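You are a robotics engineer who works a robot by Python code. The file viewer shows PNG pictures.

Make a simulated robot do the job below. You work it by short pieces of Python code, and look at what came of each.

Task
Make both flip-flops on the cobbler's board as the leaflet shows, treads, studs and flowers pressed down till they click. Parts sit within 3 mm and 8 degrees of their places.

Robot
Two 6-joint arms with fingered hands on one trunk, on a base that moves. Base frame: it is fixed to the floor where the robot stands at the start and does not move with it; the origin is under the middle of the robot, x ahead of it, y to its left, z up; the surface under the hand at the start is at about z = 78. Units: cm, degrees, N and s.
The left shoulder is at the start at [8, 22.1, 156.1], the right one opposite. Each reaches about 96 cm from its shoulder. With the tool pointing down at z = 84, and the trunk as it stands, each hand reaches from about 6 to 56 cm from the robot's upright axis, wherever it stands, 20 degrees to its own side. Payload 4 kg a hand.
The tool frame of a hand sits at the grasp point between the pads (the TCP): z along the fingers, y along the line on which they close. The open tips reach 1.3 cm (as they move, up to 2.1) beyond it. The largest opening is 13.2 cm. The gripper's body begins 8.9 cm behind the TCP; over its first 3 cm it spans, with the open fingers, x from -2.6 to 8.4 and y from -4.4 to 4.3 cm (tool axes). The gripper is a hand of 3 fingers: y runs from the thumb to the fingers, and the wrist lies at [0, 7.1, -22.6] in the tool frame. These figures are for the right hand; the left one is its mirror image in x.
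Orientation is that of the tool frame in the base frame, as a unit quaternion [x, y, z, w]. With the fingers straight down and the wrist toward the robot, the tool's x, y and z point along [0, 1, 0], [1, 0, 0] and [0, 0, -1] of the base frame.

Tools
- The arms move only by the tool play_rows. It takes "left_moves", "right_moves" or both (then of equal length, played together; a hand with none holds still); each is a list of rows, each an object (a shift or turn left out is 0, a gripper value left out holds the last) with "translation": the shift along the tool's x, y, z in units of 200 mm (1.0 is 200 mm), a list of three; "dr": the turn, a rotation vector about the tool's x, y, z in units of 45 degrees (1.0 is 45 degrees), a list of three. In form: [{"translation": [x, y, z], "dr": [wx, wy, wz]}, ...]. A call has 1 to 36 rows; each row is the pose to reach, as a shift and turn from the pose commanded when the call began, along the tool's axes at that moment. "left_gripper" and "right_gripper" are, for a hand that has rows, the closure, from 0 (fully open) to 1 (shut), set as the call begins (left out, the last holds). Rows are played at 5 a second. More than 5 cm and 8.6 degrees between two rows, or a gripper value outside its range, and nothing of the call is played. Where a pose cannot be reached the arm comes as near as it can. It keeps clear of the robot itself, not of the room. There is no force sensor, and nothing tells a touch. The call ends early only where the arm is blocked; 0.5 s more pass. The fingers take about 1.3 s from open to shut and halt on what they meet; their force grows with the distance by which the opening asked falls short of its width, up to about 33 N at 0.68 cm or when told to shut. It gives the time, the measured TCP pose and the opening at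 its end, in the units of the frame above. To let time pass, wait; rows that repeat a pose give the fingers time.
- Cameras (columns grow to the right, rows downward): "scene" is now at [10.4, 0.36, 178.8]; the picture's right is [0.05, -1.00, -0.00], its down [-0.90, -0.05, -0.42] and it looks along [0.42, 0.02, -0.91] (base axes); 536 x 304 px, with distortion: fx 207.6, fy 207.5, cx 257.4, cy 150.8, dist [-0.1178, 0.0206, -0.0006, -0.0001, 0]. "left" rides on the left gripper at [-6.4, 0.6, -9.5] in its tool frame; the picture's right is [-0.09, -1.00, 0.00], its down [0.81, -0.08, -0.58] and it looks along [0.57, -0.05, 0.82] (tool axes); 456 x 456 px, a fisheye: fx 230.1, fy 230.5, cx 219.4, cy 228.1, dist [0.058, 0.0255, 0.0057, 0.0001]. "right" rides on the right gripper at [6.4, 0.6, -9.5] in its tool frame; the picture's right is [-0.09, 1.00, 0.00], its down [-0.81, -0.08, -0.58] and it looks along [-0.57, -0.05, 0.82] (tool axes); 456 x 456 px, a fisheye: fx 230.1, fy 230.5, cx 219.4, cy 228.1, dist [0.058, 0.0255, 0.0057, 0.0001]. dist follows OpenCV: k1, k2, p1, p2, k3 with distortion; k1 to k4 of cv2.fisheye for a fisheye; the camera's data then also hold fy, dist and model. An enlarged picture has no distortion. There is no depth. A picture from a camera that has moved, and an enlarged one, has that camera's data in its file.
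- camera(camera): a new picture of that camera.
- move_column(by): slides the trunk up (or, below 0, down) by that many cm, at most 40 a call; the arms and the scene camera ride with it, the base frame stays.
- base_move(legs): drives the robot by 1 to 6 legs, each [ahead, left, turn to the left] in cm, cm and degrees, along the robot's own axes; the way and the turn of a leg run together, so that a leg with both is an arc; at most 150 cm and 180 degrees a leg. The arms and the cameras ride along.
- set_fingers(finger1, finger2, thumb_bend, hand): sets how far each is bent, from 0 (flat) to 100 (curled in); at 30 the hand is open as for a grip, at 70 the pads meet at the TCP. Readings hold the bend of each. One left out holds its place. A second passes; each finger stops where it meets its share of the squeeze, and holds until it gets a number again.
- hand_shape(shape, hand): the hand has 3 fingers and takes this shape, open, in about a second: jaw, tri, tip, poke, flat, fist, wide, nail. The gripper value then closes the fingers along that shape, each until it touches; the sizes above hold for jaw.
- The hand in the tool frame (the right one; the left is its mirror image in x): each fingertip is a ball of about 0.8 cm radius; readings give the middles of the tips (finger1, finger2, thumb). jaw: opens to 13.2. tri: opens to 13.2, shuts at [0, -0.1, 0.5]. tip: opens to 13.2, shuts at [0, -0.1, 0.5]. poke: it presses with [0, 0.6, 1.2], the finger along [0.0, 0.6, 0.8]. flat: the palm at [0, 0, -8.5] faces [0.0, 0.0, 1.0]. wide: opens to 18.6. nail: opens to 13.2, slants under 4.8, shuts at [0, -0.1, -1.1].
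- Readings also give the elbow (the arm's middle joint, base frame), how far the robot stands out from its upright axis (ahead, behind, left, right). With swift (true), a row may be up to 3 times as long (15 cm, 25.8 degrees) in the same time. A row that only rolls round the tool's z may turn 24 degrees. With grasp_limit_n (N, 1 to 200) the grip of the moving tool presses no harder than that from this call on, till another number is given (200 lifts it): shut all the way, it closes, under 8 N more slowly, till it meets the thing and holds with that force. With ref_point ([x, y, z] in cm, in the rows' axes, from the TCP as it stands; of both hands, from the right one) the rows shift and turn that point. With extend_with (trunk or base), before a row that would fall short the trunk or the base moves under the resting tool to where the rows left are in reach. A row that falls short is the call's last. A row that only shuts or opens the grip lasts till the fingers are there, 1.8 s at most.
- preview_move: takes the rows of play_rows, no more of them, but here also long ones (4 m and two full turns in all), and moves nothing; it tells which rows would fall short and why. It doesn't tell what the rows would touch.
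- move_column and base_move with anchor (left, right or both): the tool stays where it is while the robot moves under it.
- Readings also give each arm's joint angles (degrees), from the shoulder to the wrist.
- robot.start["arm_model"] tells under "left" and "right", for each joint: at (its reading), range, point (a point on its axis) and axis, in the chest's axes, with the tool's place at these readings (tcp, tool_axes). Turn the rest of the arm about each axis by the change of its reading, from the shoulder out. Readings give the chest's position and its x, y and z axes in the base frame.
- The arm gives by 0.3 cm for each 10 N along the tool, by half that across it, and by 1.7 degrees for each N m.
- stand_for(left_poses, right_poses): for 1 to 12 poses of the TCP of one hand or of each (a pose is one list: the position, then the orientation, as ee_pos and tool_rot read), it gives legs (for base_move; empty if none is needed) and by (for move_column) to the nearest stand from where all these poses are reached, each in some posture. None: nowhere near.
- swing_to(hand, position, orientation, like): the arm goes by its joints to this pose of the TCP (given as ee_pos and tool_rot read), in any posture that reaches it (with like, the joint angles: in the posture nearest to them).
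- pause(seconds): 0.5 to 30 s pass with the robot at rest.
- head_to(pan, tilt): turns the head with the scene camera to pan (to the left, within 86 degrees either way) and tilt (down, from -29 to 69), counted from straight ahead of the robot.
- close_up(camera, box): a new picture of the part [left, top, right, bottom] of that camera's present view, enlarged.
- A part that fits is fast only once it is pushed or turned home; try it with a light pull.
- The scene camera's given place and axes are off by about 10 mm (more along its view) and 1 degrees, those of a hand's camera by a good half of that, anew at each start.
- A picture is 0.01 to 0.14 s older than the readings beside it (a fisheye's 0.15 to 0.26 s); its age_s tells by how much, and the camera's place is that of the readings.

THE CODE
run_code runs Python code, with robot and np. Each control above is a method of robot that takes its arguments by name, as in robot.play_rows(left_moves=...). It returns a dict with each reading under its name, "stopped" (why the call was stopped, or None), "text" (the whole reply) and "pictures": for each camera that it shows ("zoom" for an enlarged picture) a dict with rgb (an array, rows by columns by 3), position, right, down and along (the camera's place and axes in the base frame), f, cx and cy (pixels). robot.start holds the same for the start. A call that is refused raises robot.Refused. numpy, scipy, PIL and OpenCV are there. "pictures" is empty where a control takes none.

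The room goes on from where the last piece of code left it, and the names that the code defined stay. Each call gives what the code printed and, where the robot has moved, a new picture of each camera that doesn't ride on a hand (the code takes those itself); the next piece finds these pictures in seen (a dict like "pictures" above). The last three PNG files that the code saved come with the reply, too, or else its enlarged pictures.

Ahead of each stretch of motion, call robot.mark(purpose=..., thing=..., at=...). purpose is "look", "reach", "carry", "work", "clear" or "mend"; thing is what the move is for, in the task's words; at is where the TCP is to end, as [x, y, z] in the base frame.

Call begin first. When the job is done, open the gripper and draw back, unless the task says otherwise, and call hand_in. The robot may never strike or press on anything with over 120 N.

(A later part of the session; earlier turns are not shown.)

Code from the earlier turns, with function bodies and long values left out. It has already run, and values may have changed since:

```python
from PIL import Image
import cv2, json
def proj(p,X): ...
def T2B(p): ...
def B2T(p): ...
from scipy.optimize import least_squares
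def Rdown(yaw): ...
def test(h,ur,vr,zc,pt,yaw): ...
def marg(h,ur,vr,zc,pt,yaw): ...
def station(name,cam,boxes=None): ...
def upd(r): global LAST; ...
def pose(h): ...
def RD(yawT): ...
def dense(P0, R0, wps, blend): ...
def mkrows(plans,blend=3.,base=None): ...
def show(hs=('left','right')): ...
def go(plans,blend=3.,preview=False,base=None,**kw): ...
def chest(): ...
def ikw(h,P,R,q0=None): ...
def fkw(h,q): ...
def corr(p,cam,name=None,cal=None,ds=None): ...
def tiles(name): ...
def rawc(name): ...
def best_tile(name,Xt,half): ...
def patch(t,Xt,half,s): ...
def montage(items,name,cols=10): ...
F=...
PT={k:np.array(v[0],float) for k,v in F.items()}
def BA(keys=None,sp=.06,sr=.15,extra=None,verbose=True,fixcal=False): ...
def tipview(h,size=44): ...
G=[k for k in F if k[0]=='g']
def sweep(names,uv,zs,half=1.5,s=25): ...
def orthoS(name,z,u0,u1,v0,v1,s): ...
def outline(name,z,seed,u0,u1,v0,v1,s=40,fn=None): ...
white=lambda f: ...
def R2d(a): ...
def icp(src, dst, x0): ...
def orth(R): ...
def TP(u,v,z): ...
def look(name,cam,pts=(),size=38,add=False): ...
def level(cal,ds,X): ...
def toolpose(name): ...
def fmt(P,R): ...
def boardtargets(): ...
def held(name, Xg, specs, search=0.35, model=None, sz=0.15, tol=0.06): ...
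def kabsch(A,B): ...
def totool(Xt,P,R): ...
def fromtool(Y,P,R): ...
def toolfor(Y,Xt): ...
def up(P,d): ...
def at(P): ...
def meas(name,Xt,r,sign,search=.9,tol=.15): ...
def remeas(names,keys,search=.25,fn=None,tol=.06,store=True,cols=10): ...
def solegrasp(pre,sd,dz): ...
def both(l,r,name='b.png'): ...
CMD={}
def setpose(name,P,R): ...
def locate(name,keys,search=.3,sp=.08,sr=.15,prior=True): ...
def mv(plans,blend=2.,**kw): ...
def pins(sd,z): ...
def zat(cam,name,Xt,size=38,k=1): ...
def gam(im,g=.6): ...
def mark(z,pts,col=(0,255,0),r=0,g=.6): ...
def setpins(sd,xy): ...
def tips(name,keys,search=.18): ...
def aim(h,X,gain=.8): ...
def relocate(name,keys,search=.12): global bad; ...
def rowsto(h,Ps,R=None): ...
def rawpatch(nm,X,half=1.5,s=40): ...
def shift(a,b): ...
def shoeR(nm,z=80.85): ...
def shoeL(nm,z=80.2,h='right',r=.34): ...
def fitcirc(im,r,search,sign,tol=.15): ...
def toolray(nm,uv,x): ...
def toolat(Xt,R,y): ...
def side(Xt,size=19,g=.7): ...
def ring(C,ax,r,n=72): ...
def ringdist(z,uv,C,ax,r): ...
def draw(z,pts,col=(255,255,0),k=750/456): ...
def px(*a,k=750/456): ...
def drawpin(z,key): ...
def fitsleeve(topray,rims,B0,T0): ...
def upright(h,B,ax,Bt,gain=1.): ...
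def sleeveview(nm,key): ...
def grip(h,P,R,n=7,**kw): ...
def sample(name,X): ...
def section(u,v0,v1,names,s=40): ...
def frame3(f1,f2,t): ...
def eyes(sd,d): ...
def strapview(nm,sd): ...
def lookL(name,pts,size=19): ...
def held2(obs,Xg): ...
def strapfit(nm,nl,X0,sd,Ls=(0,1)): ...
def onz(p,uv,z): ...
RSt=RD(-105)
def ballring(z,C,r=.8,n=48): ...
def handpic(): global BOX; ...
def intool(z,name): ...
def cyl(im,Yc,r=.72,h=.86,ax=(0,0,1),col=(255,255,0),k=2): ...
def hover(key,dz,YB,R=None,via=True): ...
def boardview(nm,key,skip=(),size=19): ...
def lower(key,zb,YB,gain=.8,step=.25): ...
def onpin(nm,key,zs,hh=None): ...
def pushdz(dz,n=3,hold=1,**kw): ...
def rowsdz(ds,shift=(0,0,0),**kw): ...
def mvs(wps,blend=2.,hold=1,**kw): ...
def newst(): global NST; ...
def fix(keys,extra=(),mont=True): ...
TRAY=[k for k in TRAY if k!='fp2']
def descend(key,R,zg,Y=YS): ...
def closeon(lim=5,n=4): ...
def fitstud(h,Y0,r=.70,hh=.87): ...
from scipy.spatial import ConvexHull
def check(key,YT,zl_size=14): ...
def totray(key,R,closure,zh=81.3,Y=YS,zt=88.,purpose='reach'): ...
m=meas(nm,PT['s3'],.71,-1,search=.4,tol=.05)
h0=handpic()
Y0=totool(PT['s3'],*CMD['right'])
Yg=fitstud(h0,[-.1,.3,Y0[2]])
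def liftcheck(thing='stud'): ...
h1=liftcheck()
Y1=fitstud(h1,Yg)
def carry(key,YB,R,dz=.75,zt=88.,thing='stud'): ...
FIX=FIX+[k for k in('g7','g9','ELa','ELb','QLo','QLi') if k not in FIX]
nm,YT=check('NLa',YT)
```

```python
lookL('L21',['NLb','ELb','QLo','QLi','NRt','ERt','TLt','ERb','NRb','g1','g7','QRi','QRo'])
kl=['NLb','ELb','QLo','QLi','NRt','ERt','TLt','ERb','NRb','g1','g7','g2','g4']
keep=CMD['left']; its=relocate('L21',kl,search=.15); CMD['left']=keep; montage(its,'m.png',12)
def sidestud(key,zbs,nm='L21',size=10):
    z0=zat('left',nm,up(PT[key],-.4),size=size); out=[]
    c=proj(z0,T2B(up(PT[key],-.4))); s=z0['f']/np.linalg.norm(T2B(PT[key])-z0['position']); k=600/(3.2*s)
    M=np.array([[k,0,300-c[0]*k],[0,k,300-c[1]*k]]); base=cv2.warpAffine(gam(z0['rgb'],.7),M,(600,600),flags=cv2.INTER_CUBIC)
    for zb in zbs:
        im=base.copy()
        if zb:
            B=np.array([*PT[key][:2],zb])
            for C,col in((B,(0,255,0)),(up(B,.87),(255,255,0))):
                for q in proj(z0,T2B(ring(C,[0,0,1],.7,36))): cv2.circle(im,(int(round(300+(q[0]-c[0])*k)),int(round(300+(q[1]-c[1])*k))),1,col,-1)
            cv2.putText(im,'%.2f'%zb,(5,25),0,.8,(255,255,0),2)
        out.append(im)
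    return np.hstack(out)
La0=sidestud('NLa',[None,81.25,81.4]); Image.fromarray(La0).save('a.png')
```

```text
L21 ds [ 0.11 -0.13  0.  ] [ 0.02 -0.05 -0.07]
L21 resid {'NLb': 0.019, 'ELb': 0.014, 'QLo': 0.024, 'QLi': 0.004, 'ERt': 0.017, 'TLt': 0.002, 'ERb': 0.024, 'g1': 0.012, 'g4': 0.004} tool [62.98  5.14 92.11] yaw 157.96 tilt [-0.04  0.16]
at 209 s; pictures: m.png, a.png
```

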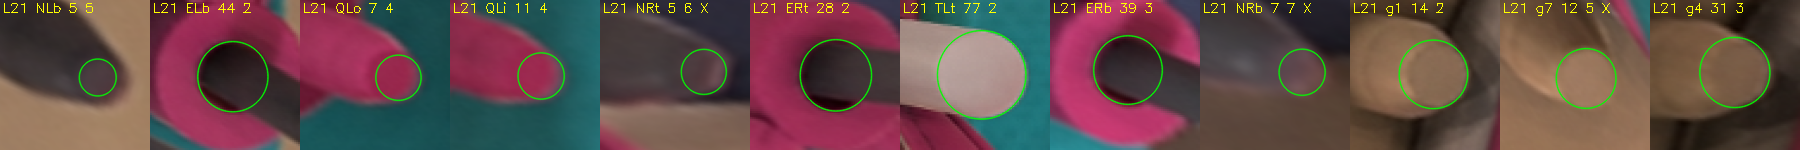

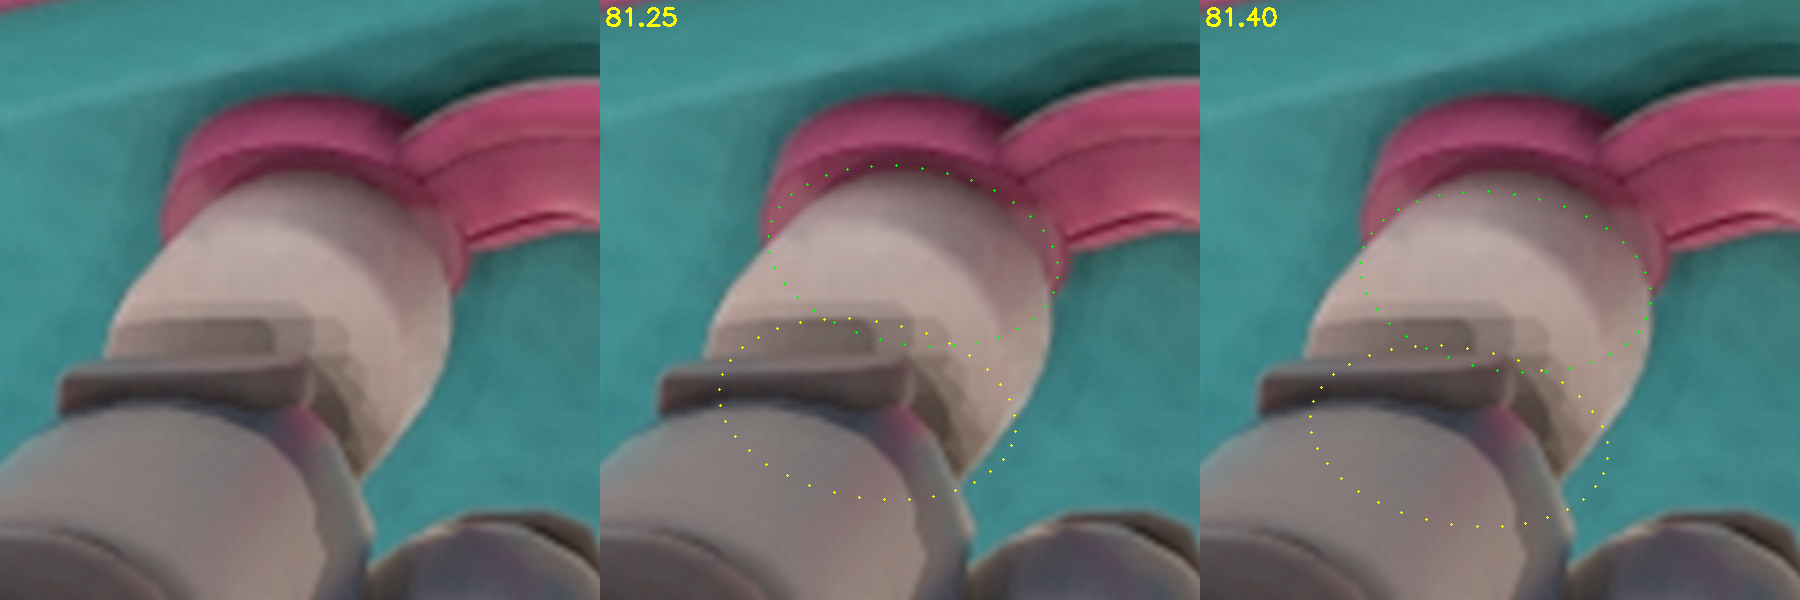

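```python
upd(robot.pause(seconds=.5))
La0=sidestud('NLa',[None,81.25,81.4]); Image.fromarray(La0).save('a.png')
nm=fix([k for k in FIX if k not in('NLa','ELa')],mont=False)
z=zat('right',nm,PT['NLa'],size=60); drawpin(z,'NLa'); zl=zat('left','L21',PT['NLa'],size=40); draw(zl,ring(PT['NLa'],[0,0,1],.11,4))
Image.fromarray(np.hstack([zl['big'],z['big']])).save('b.png')
```

```text
R74 resid {'g10': 0.026, 'NLb': 0.007, 'NRa': 0.049, 'ERa': 0.016, 'ELb': 0.008, 'QLi': 0.018}
  ds [ 0.08  0.06 -0.05] [-0.18 -0.09 -0.07] tool [ 47.34 -12.1   84.12] yaw -104.89 tilt [-0.01 -0.23]
R74 resid {'g10': 0.022, 'NLb': 0.007, 'NRa': 0.052, 'ERa': 0.016, 'ELb': 0.013, 'QLi': 0.018} tool [ 47.34 -12.1   84.11] yaw -104.88 tilt [ 0.   -0.27]
at 210 s; pictures: scene, a.png, b.png
```

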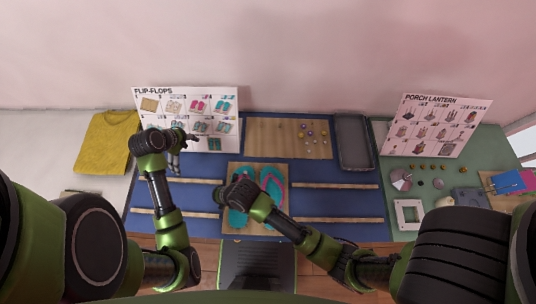

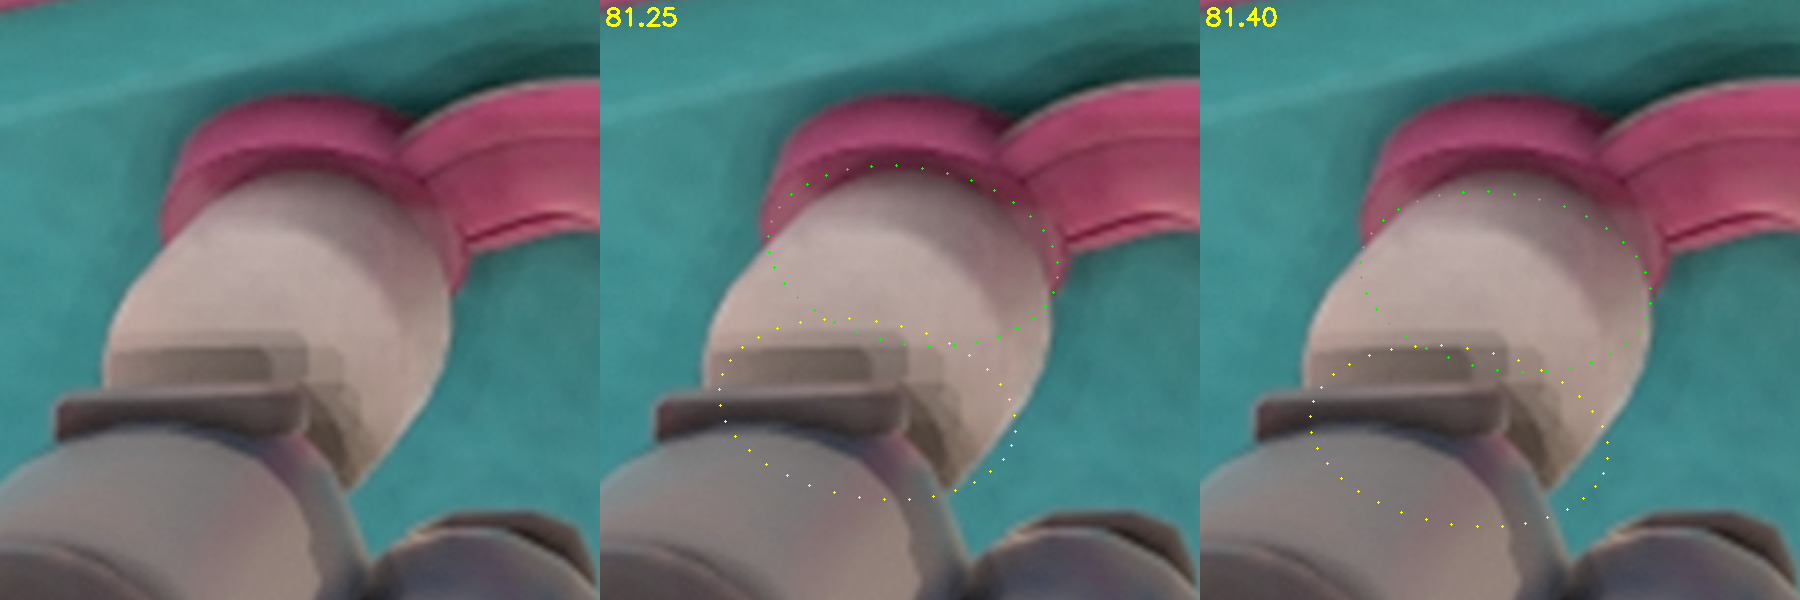

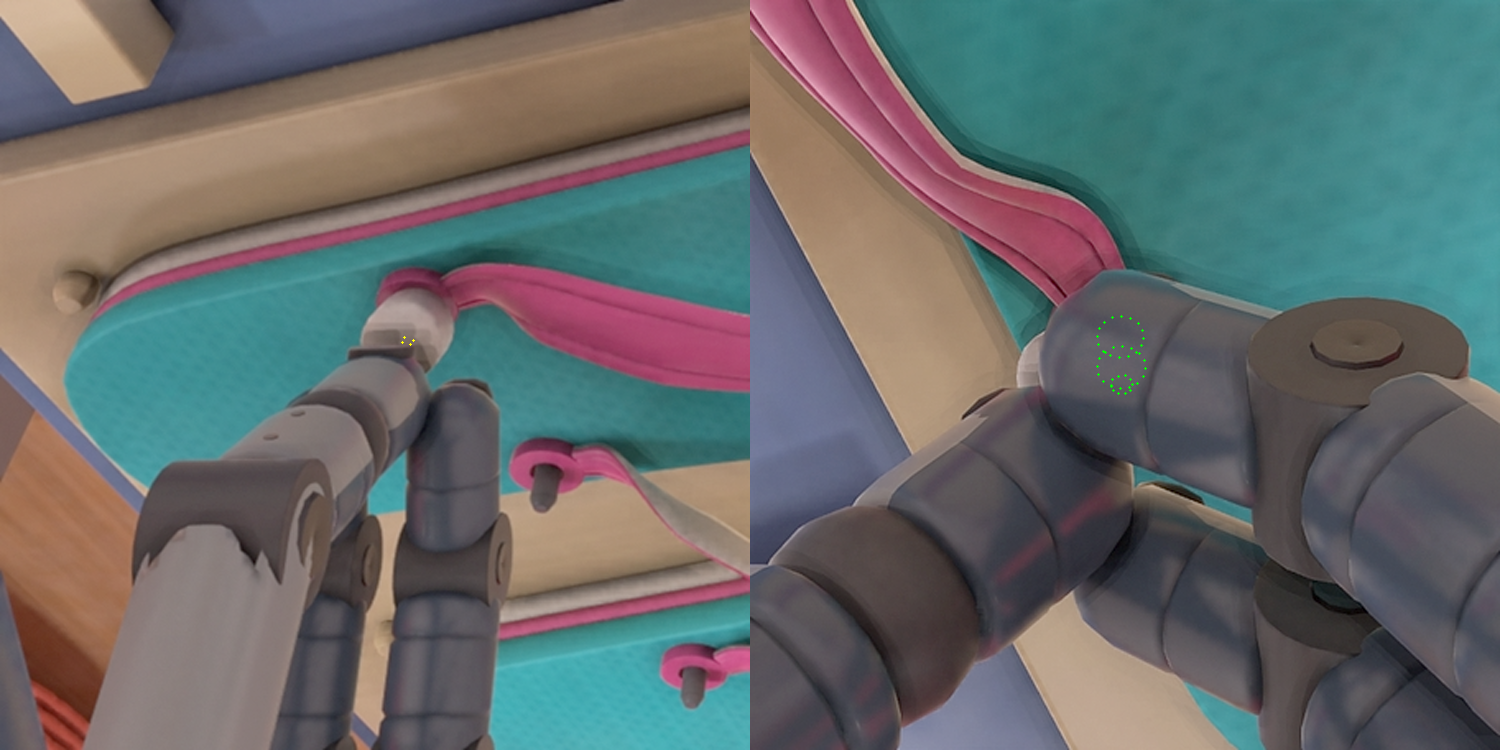

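```python
robot.mark(purpose='mend',thing='stud',at=at(up(CMD['right'][0],.5)))
rowsdz([.3,.5,.5,.5,.5],right_gripper=.76,grasp_limit_n=200)
nm=fix([k for k in FIX if k not in('NLa','ELa')],mont=False)
zr_=zat('right',nm,PT['NLa'],size=25); zl_=zat('left','L21',PT['NLa'],size=15)
for z in(zr_,zl_): drawpin(z,'NLa')
Image.fromarray(np.hstack([zl_['big'],zr_['big']])).save('b.png')
```

```text
right T [ 47.16 -12.01  84.68] yaw -104.75 z [-1.9e-03  7.0e-04 -1.0e+00] open 3.17 q [-59.0, -10.5, 0.0, 113.0, 11.9, -64.2, 161.7] tips [[1.14, 2.27, 0.58], [-1.16, 2.31, 0.47], [0.06, -2.49, 0.36]]
t 210.6 stopped None
R75 resid {'g10': 0.017, 'NLb': 0.012, 'NRa': 0.05, 'ERa': 0.014, 'ELb': 0.011, 'QLi': 0.011}
  ds [ 0.24 -0.04 -0.1 ] [-0.26 -0.19 -0.03] tool [ 47.29 -12.12  84.6 ] yaw -104.88 tilt [ 0.04 -0.33]
R75 resid {'g10': 0.02, 'NLb': 0.016, 'NRa': 0.042, 'ERa': 0.012, 'ELb': 0.008, 'QLo': 0.037, 'QLi': 0.025} tool [ 47.29 -12.13  84.56] yaw -104.96 tilt [-0.   -0.38]
at 211 s; pictures: scene, b.png
```

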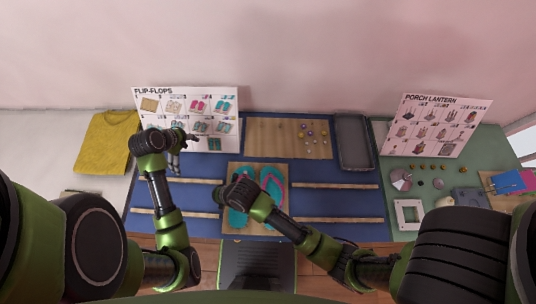

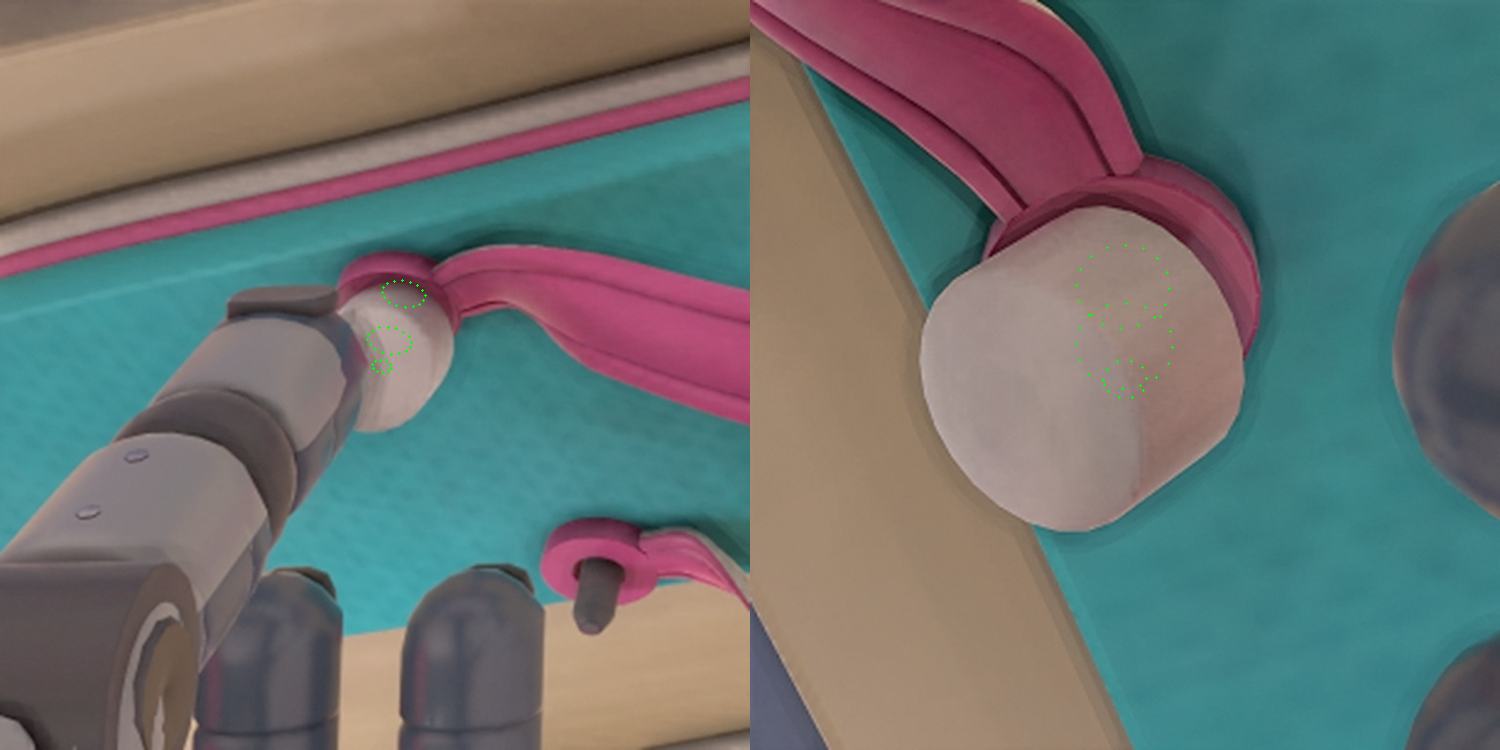

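```python
ptsR=px([171,370],[178,325],[200,290],[240,260],[290,228],[325,209],[370,210],[420,245],[470,310],[493,380],[485,425],[440,470],[390,505],[350,528],[300,528],[240,502],[190,435])
ptsL=px([400,283],[430,295],[450,330],[452,360],[432,395],[400,427],[372,432],[345,310],[370,290])
def hulld(z,B,ax,pts):
    q=np.vstack([proj(z,T2B(ring(B,ax,.7,90))),proj(z,T2B(ring(B+.87*ax,ax,.7,90)))]); H=ConvexHull(q); s=z['f']/np.linalg.norm(T2B(B)-z['position'])
    return (pts@H.equations[:,:2].T+H.equations[:,2]).max(1)/s
def axof(x): a=np.array([x[0],x[1],1.]); return a/np.linalg.norm(a)
def f(x): return np.r_[hulld(zr_,x[:3],axof(x[3:]),ptsR),.7*hulld(zl_,x[:3],axof(x[3:]),ptsL)]
r=least_squares(f,[47.16,-12.4,81.6,0,.5],diff_step=1e-5); Bs=r.x[:3]; axs=axof(r.x[3:]); print(Bs.round(2),axs.round(2),np.degrees(np.arccos(axs[2])).round(1),np.abs(r.fun).max().round(3),'top',(Bs+.87*axs).round(2))
d=PT['NLa']-Bs; print('pin tip depth',d@axs,'radial',np.linalg.norm(d-(d@axs)*axs))
for z in(zr_,zl_): draw(z,ring(Bs,axs,.7,48),(0,0,255)); draw(z,ring(Bs+.87*axs,axs,.7,48))
Image.fromarray(np.hstack([zl_['big'],zr_['big']])).save('a.png')
```

```text
[ 47.22 -12.42  81.6 ] [0.17 0.59 0.79] 37.8 0.035 top [ 47.37 -11.9   82.28]
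pin tip depth 0.26668001707334155 radial 0.16805246173326338
at 211 s; pictures: a.png
```

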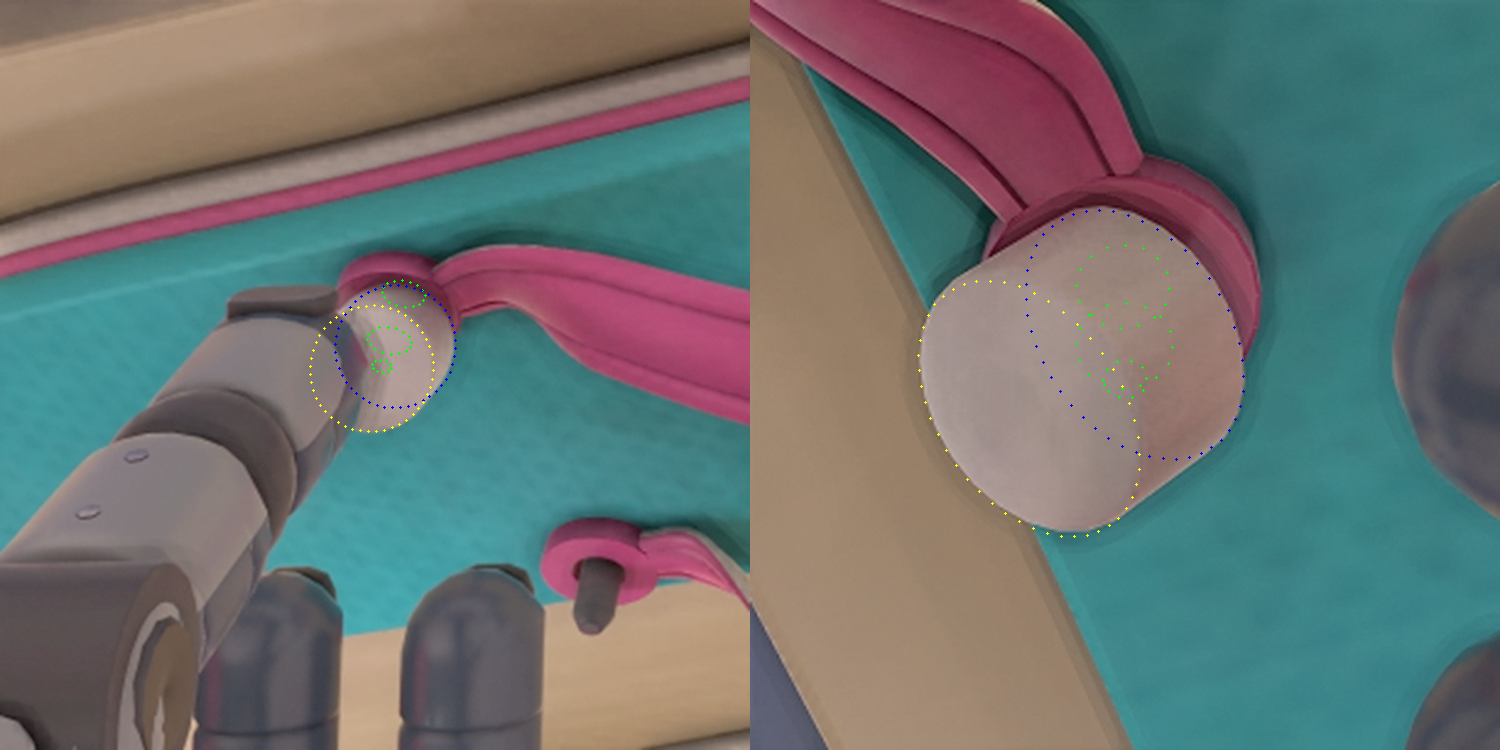

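```python
P0,R0=CMD['right']; ey=R0[:,1].copy(); ey[2]=0
def thumbat(yp,z,ty=-2.45):
    P=T2B(np.array([*PT['NLa'][:2],z]))-ey*yp-ey*ty+R0[:,0]*.03; P[2]=z; return P
Ps=[thumbat(2.65,84.1),thumbat(2.55,83.4),thumbat(2.4,82.8),thumbat(2.2,82.52),thumbat(2.0,82.52),thumbat(1.85,82.54),thumbat(1.7,82.57),thumbat(1.6,82.6),thumbat(1.58,82.6)]
robot.mark(purpose='mend',thing='stud',at=at(Ps[-1]))
upd(robot.play_rows(right_moves=rowsto('right',Ps))); CMD['right']=(Ps[-1],R0); show(['right'])
nm=fix([k for k in FIX if k not in('NLa','ELa')],mont=False)
zr_=zat('right',nm,PT['NLa'],size=28); zl_=zat('left','L21',PT['NLa'],size=15)
for z in(zr_,zl_): drawpin(z,'NLa'); B=np.array([*PT['NLa'][:2],81.22]); draw(z,ring(B,[0,0,1],.7,36),(0,0,255)); draw(z,ring(up(B,.87),[0,0,1],.7,36))
Image.fromarray(np.hstack([zl_['big'],zr_['big']])).save('b.png')
```

```text
right T [ 46.79 -13.09  82.68] yaw -104.75 z [-1.9e-03  7.0e-04 -1.0e+00] open 3.18 q [-58.5, -12.3, 0.0, 111.3, 12.7, -60.9, 160.3] tips [[1.14, 2.27, 0.58], [-1.16, 2.31, 0.47], [0.06, -2.49, 0.36]]
t 212.7 stopped None
R76 resid {'g10': 0.041, 'NLb': 0.02, 'NRa': 0.019, 'ERa': 0.017, 'ELb': 0.032, 'QLo': 0.027}
  ds [ 0.1   0.02 -0.02] [-0.16 -0.13 -0.29] tool [ 46.98 -13.09  82.63] yaw -105.05 tilt [ 0.03 -0.15]
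R76 resid {'g10': 0.052, 'NLb': 0.017, 'NRa': 0.014, 'ERa': 0.014, 'ELb': 0.039, 'QLo': 0.014} tool [ 46.99 -13.09  82.64] yaw -105.11 tilt [ 0.04 -0.13]
at 213 s; pictures: scene, b.png
```

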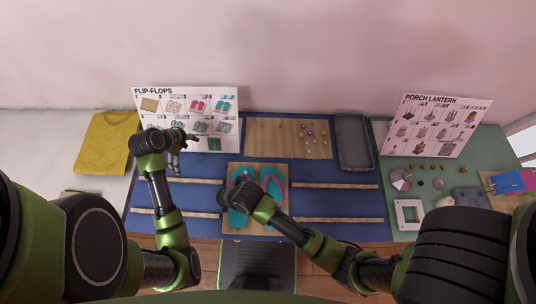

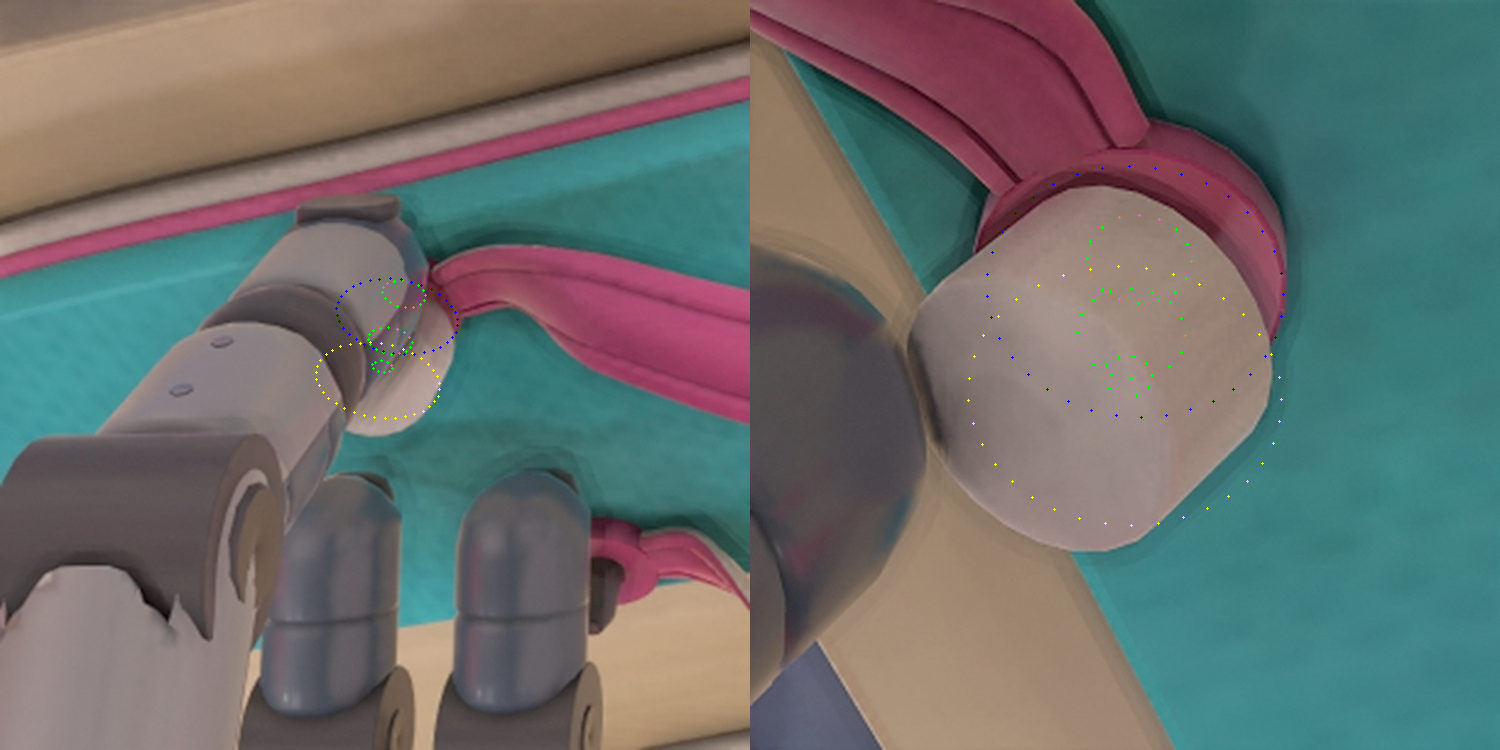

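```python
P0,R0=CMD['right']; Ps=[P0+ey*a+[0,0,b] for a,b in((.09,.06),(.18,.12),(.25,.16),(.25,.16),(.25,.16))]
robot.mark(purpose='mend',thing='stud',at=at(Ps[-1]))
upd(robot.play_rows(right_moves=rowsto('right',Ps))); CMD['right']=(Ps[-1],R0); show(['right'])
def studview(key,zb,fixit=True,size=28):
    global nm
    if fixit: nm=fix([k for k in FIX if k not in(key,'E'+key[1:])],mont=False)
    zr_=zat('right',nm,PT[key],size=size); zl_=zat('left','L21',PT[key],size=15)
    for z in(zr_,zl_): B=np.array([*PT[key][:2],zb]); draw(z,ring(B,[0,0,1],.7,36),(0,255,0)); draw(z,ring(up(B,.87),[0,0,1],.7,36))
    Image.fromarray(np.hstack([zl_['big'],zr_['big']])).save('b.png'); return zl_,zr_
zl_,zr_=studview('NLa',81.22)
```

```text
right T [ 46.71 -13.37  83.  ] yaw -104.75 z [-0.0025 -0.0012 -1.    ] open 3.11 q [-58.4, -12.7, 0.0, 112.0, 12.7, -61.3, 160.3] tips [[1.14, 2.27, 0.58], [-1.16, 2.31, 0.47], [0.06, -2.49, 0.36]]
t 213.8 stopped None
R77 resid {'g10': 0.04, 'NLb': 0.037, 'NRa': 0.018, 'ERa': 0.014, 'ELb': 0.011}
  ds [ 0.01 -0.02 -0.08] [-0.11 -0.14 -0.05] tool [ 46.83 -13.35  82.79] yaw -104.90 tilt [ 0.01 -0.2 ]
R77 resid {'NLb': 0.019, 'NRa': 0.012, 'ERa': 0.012, 'ELb': 0.032, 'QLo': 0.016} tool [ 46.87 -13.33  82.81] yaw -105.09 tilt [-0.02 -0.18]
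at 214 s; pictures: scene, b.png
```

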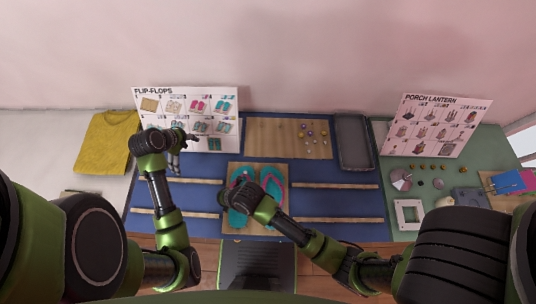

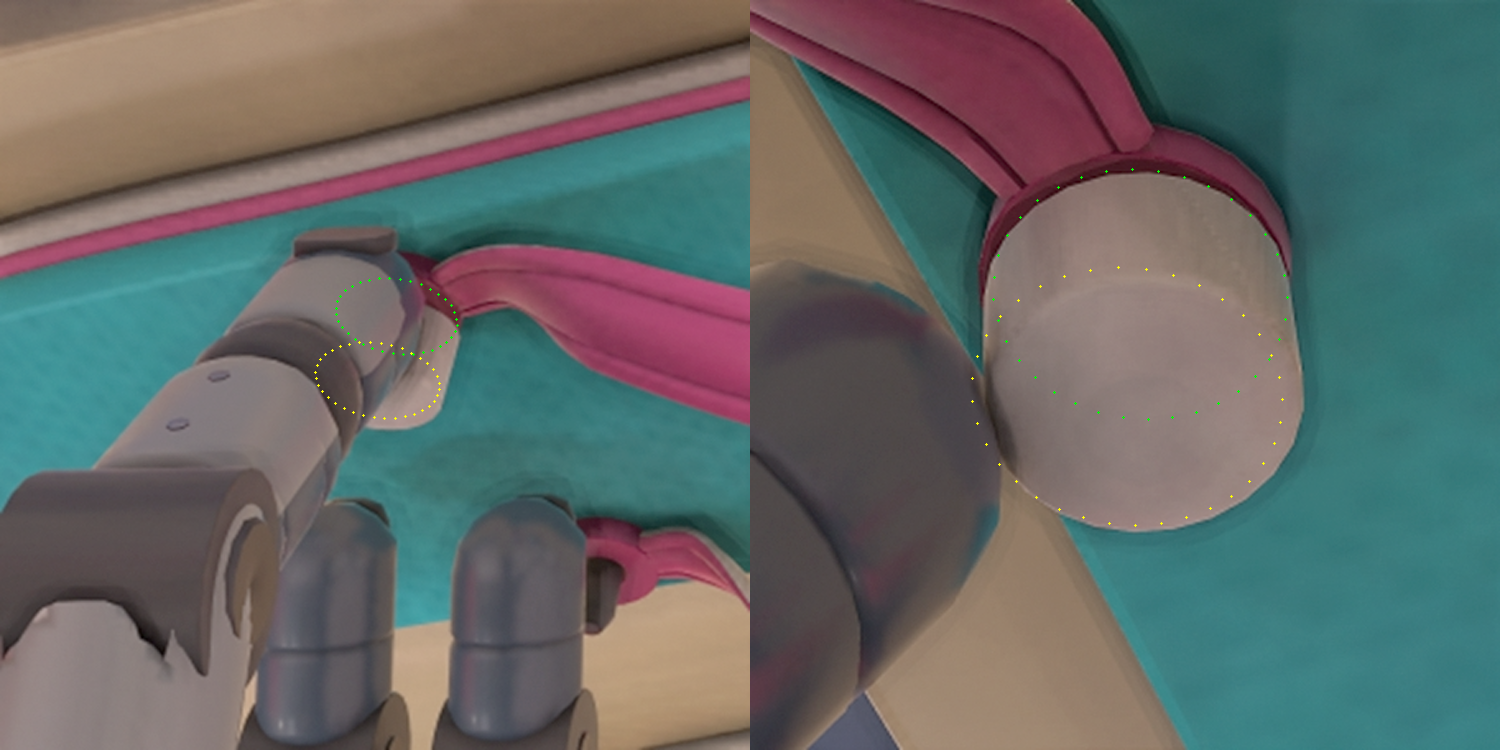

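```python
P,R=toolpose(nm)
for uv in([295,238],[394,234],[345,228],[345,252]):
    print(uv,[totool(onz(zl_,px(*uv),P[2]-d),P,R).round(2).tolist() for d in(1.45,1.53)])
# height of the unpressed stud
def fit2(zs,pts,x0):
    def f(x): return np.concatenate([hulld(z,x[:3],axof(x[3:]),p) for z,p in zip(zs,pts)]+[x[3:]*.1])
    r=least_squares(f,x0,diff_step=1e-5); print('bottom',r.x[:3].round(2),'tilt',np.degrees(r.x[3:]).round(1),'res',np.abs(r.fun).max().round(3)); return r.x
x=fit2([zl_,zr_],[px([459,328],[451,365],[441,405],[425,423],[395,430],[370,427]),px([234,330],[245,255],[290,205],[340,178],[385,171],[440,182],[490,215],[530,255],[545,330],[553,400],[540,455],[490,505],[430,527],[385,531],[330,522],[275,490])],[47.16,-12.4,81.3,.001,.001])
```

```text
[295, 238] [[-0.77, -2.65, 1.44], [-0.81, -2.55, 1.52]]
[394, 234] [[0.37, -2.68, 1.44], [0.33, -2.59, 1.52]]
[345, 228] [[-0.16, -2.81, 1.44], [-0.21, -2.71, 1.52]]
[345, 252] [[-0.25, -2.39, 1.44], [-0.3, -2.29, 1.52]]
bottom [ 47.23 -12.38  81.38] tilt [-3.5 -5.1] res 0.031
at 214 s; pictures: none, as the robot has not moved
```

```python
def tp_pose(key,z,R,ty,yp=-.15):
    ey=R[:,1].copy(); ey[2]=0; P=T2B(np.array([*PT[key][:2],z]))-ey*(yp+ty); P[2]=z; return P
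P0,R0=CMD['right']; Pp=tp_pose('NLa',84.1,R0,-3.42)
Ps=[P0+[0,0,.5],P0+(Pp-P0)*.15+[0,0,1.15],P0+(Pp-P0)*.55+[0,0,.85],up(P0+(Pp-P0)*.92,.25),Pp,up(Pp,-.25),up(Pp,-.5),up(Pp,-.72),up(Pp,-.9),up(Pp,-.9)]
robot.mark(purpose='work',thing='stud',at=at(up(Pp,-.4)))
upd(robot.play_rows(right_moves=rowsto('right',Ps),right_gripper=.62,grasp_limit_n=200)); show(['right'])
Pc=Ps[-1]; CMD['right']=(up(Pc,.4),R0)
zl_,zr_=studview('NLa',81.22,size=40); print('force',(CMD['right'][0]-Pc)[2]/.03,B2T(Pc).round(2)); CMD['right']=(Pc,R0)
```

```text
right T [ 46.07 -15.74  83.55] yaw -104.75 z [ 0.004   0.0113 -0.9999] open 4.98 q [-56.6, -16.6, 0.0, 116.4, 14.1, -61.4, 158.2] tips [[1.13, 3.29, 0.48], [-1.2, 3.35, 0.56], [0.05, -3.32, 0.39]]
t 216.3 stopped None
R78 resid {'g10': 0.014, 'NLb': 0.003, 'NRa': 0.029, 'NRb': 0.026, 'ERa': 0.01, 'ERb': 0.015, 'ELb': 0.02}
  ds [ 0.07  0.18 -0.08] [-0.47 -0.09 -0.11] tool [ 46.2  -15.78  83.55] yaw -104.88 tilt [0.15 0.17]
R78 resid {'g10': 0.018, 'NLb': 0.009, 'NRa': 0.033, 'NRb': 0.025, 'ERa': 0.013, 'ERb': 0.013, 'ELb': 0.012, 'QLo': 0.014} tool [ 46.22 -15.78  83.57] yaw -104.92 tilt [0.14 0.23]
force 12.26547880447176 [ 46.23 -15.8   83.2 ]
at 216 s; pictures: scene, b.png
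```

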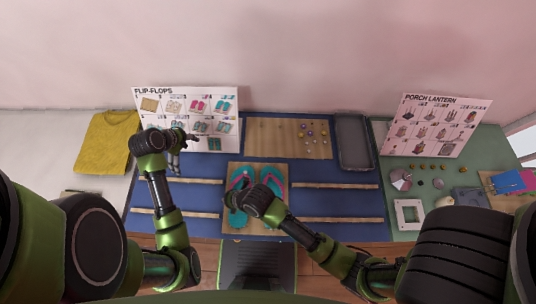

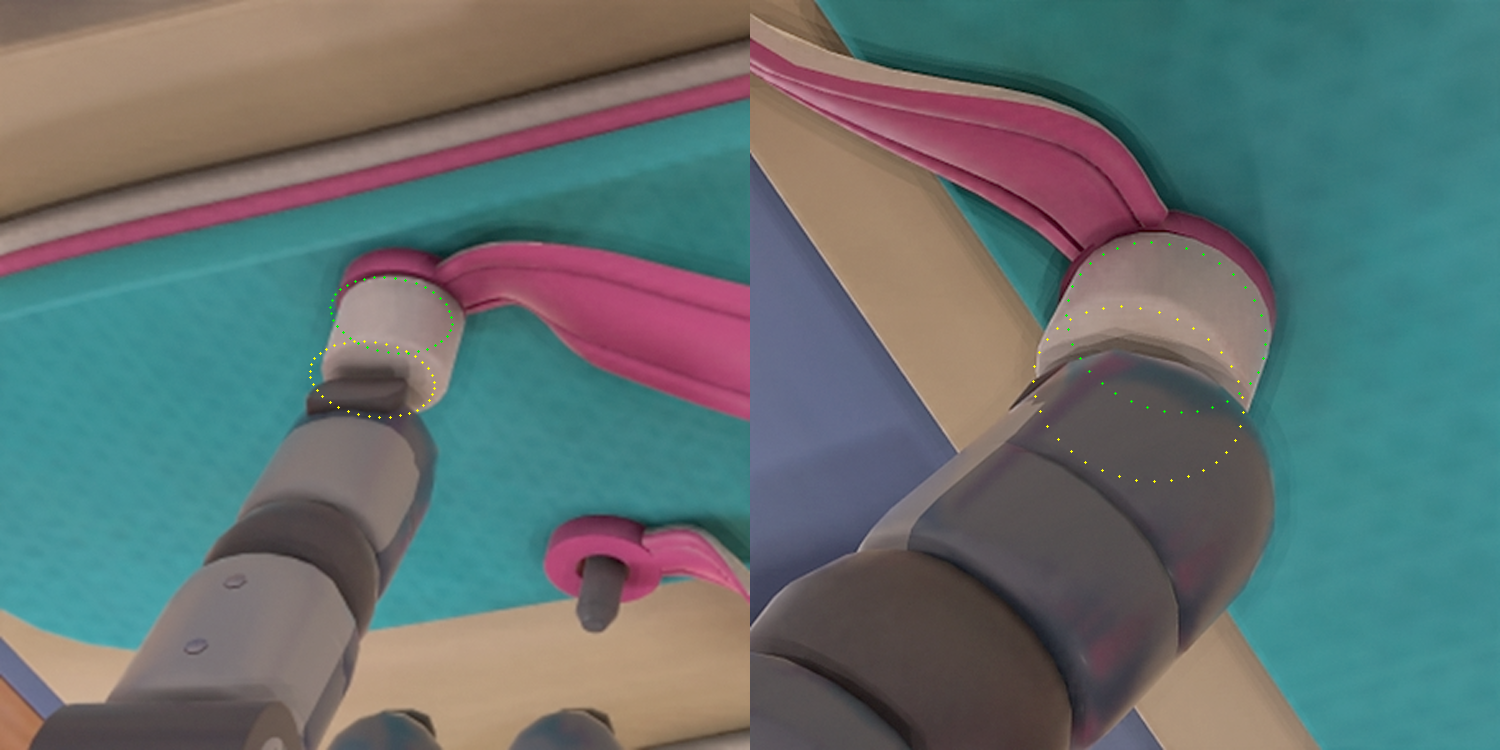

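```python
robot.mark(purpose='work',thing='stud',at=at(up(Pc,1.7)))
rowsdz([-.15,-.28,-.28,.3,1.1,1.6,1.7,1.7])
zl_,zr_=studview('NLa',81.22,size=28)
Image.fromarray(sidestud('NLa',[None,81.2,81.35])).save('a.png')
```

```text
right T [ 46.29 -15.92  84.98] yaw -104.87 z [-1.9e-03  7.0e-04 -1.0e+00] open 5.08 q [-56.5, -16.2, 0.0, 118.4, 13.6, -64.4, 159.0] tips [[1.13, 3.29, 0.48], [-1.2, 3.35, 0.56], [-0.01, -3.44, 0.37]]
t 218.1 stopped None
R79 resid {'g10': 0.034, 'NLb': 0.005, 'NRa': 0.034, 'NRb': 0.017, 'ERa': 0.016, 'ERb': 0.009, 'ELb': 0.011, 'QLo': 0.009}
  ds [ 0.01 -0.11 -0.2 ] [-0.1  -0.14 -0.2 ] tool [ 46.23 -15.98  84.84] yaw -104.99 tilt [-0.02 -0.18]
R79 resid {'g10': 0.038, 'NLb': 0.003, 'NRa': 0.034, 'NRb': 0.016, 'ERa': 0.017, 'ERb': 0.014, 'ELb': 0.011, 'QLo': 0.007} tool [ 46.23 -15.98  84.84] yaw -104.99 tilt [-0.03 -0.17]
at 218 s; pictures: scene, b.png, a.png
```

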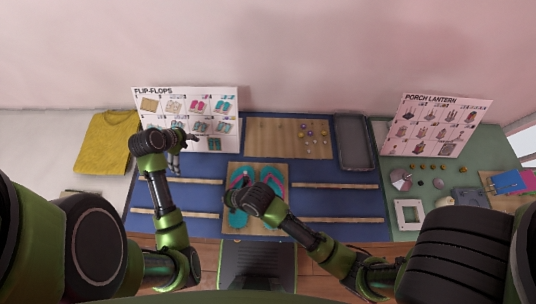

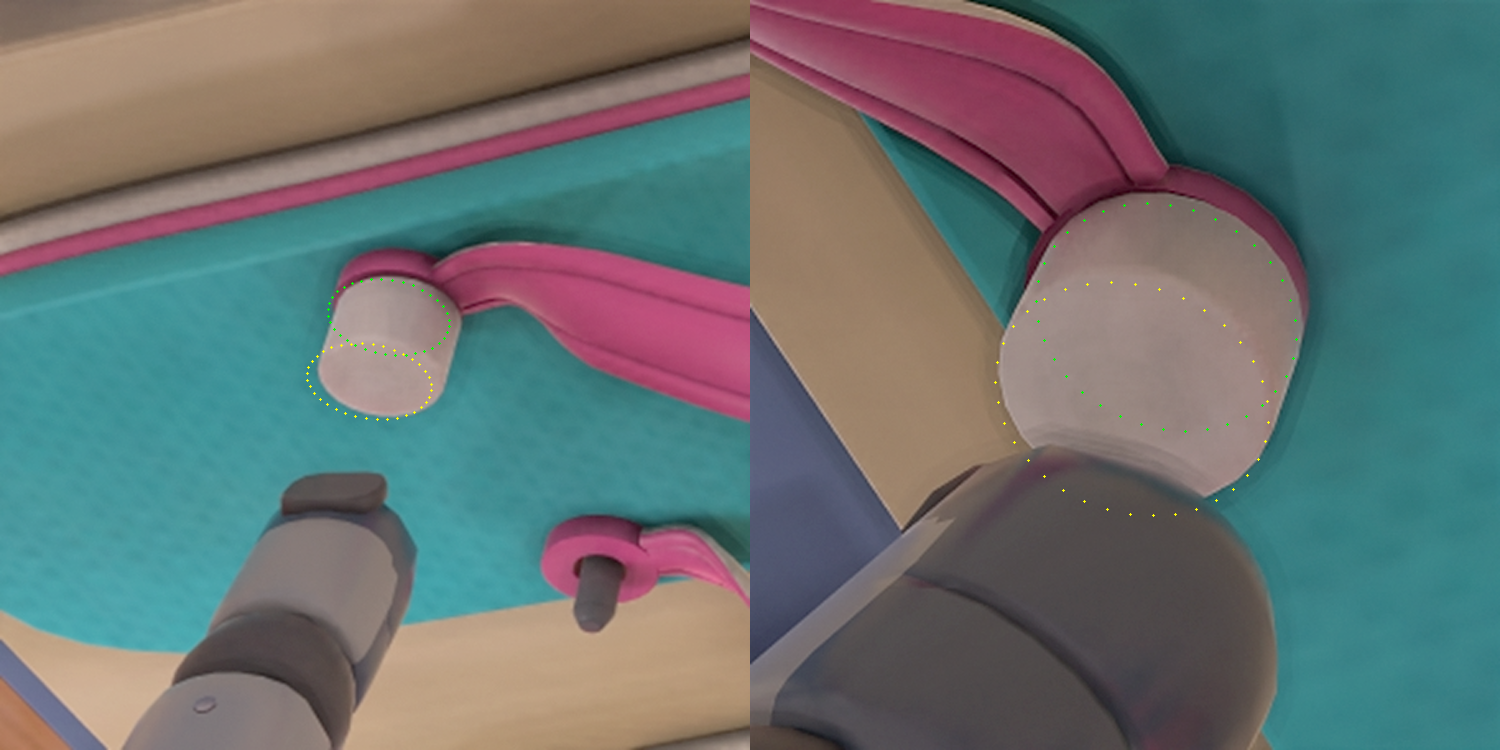

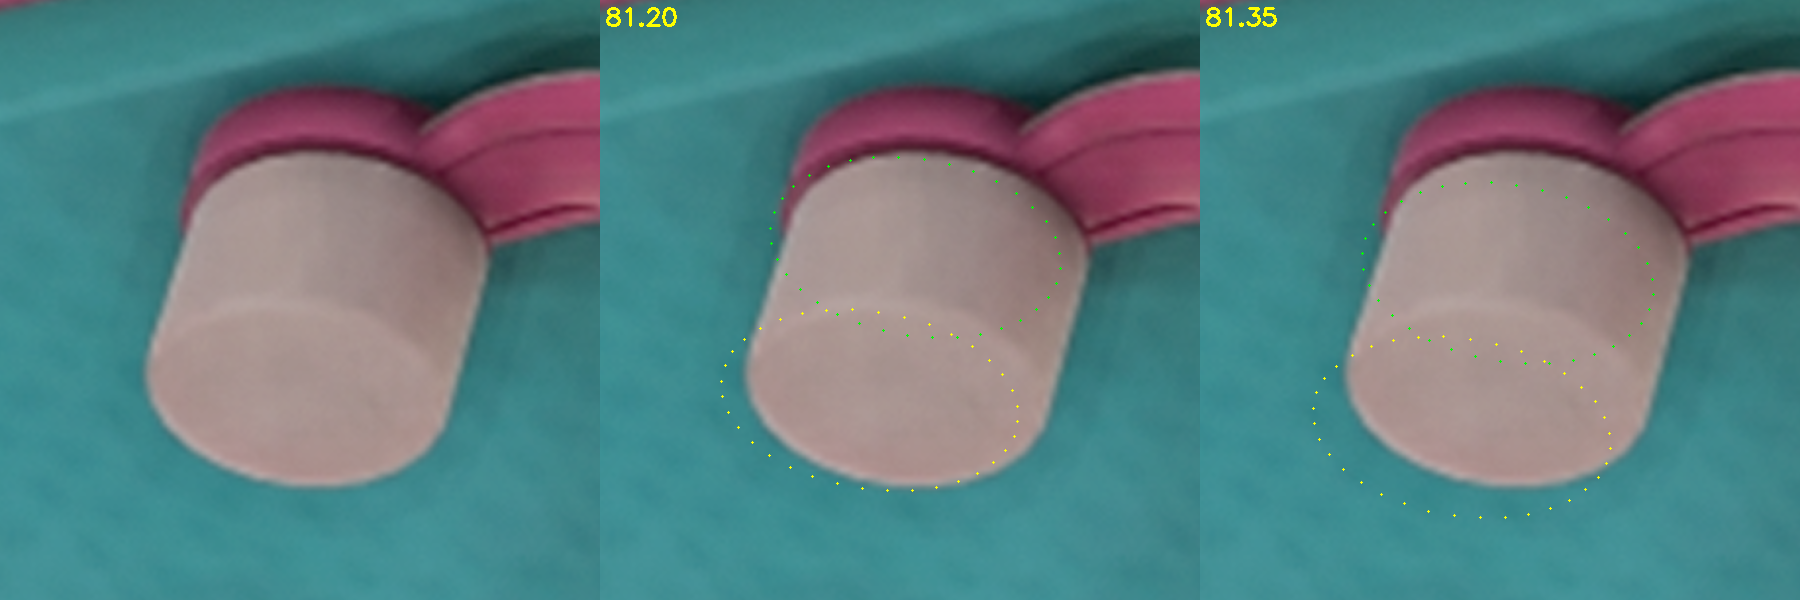

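```python
def zleft(X,size=15,nm='L21'):
    z=zat('left',nm,X,size=size); b=rawc(nm); assert abs(z['along']@b['along'])>.9995,z['along']@b['along']
    for k in('position','right','down','along'): z[k]=b[k]
    return z
try:
    zz=zleft(PT['NLa']); print('same axes')
except AssertionError as e: print('axes differ',e)
P0,R0=CMD['right']; Pn=toolat([*PT['NLa'][:2],83.2],R0,[-.1,.3,0])
robot.mark(purpose='reach',thing='stud',at=at(up(Pn,1.2)))
upd(robot.hand_shape(shape='nail',hand='right')); show(['right'])
mvs([(up(Pn,1.2),R0,1.2)],hold=2,right_gripper=.8,grasp_limit_n=200)
nm=fix([k for k in FIX if k not in('NLa','ELa')],mont=False)
a=zat('right',nm,up(PT['NLa'],1.5),size=80); b=zat('left','L21',up(PT['NLa'],1.5),size=30)
Image.fromarray(np.hstack([gam(b['rgb'],.7),gam(a['rgb'],.7)])).resize((1600,800),Image.BICUBIC).save('b.png')
```

```text
same axes
right T [ 46.29 -15.92  84.97] yaw -104.87 z [-0.0038  0.0013 -1.    ] open 13.11 q [-56.5, -16.2, 0.0, 118.3, 13.6, -64.4, 159.0] tips [[1.17, 7.25, 0.54], [-1.14, 7.32, 0.54], [-0.04, -7.34, 0.43]]
t 219.0 stopped None
8 rows
right T [ 47.39 -12.04  84.4 ] yaw -104.87 z [-0.0038  0.0013 -1.    ] open 2.48 q [-58.8, -10.3, 0.0, 112.5, 12.1, -64.0, 161.4] tips [[1.2, 2.03, -1.15], [-1.18, 1.97, -1.23], [0.02, -1.82, -1.41]]
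t 221.1 stopped None
R80 resid {'g10': 0.017, 'NLb': 0.009, 'NRa': 0.054, 'ERa': 0.027, 'QRi': 0.042, 'ELb': 0.002}
  ds [ 0.09 -0.04 -0.07] [-0.18 -0.13 -0.04] tool [ 47.46 -12.04  84.45] yaw -104.83 tilt [-0.03 -0.25]
R80 resid {'g10': 0.012, 'NLb': 0.01, 'NRa': 0.058, 'ERa': 0.027, 'QRi': 0.036, 'ELb': 0.012, 'QLi': 0.005} tool [ 47.47 -12.04  84.45] yaw -104.82 tilt [-0.06 -0.28]
at 221 s; pictures: scene, b.png
```

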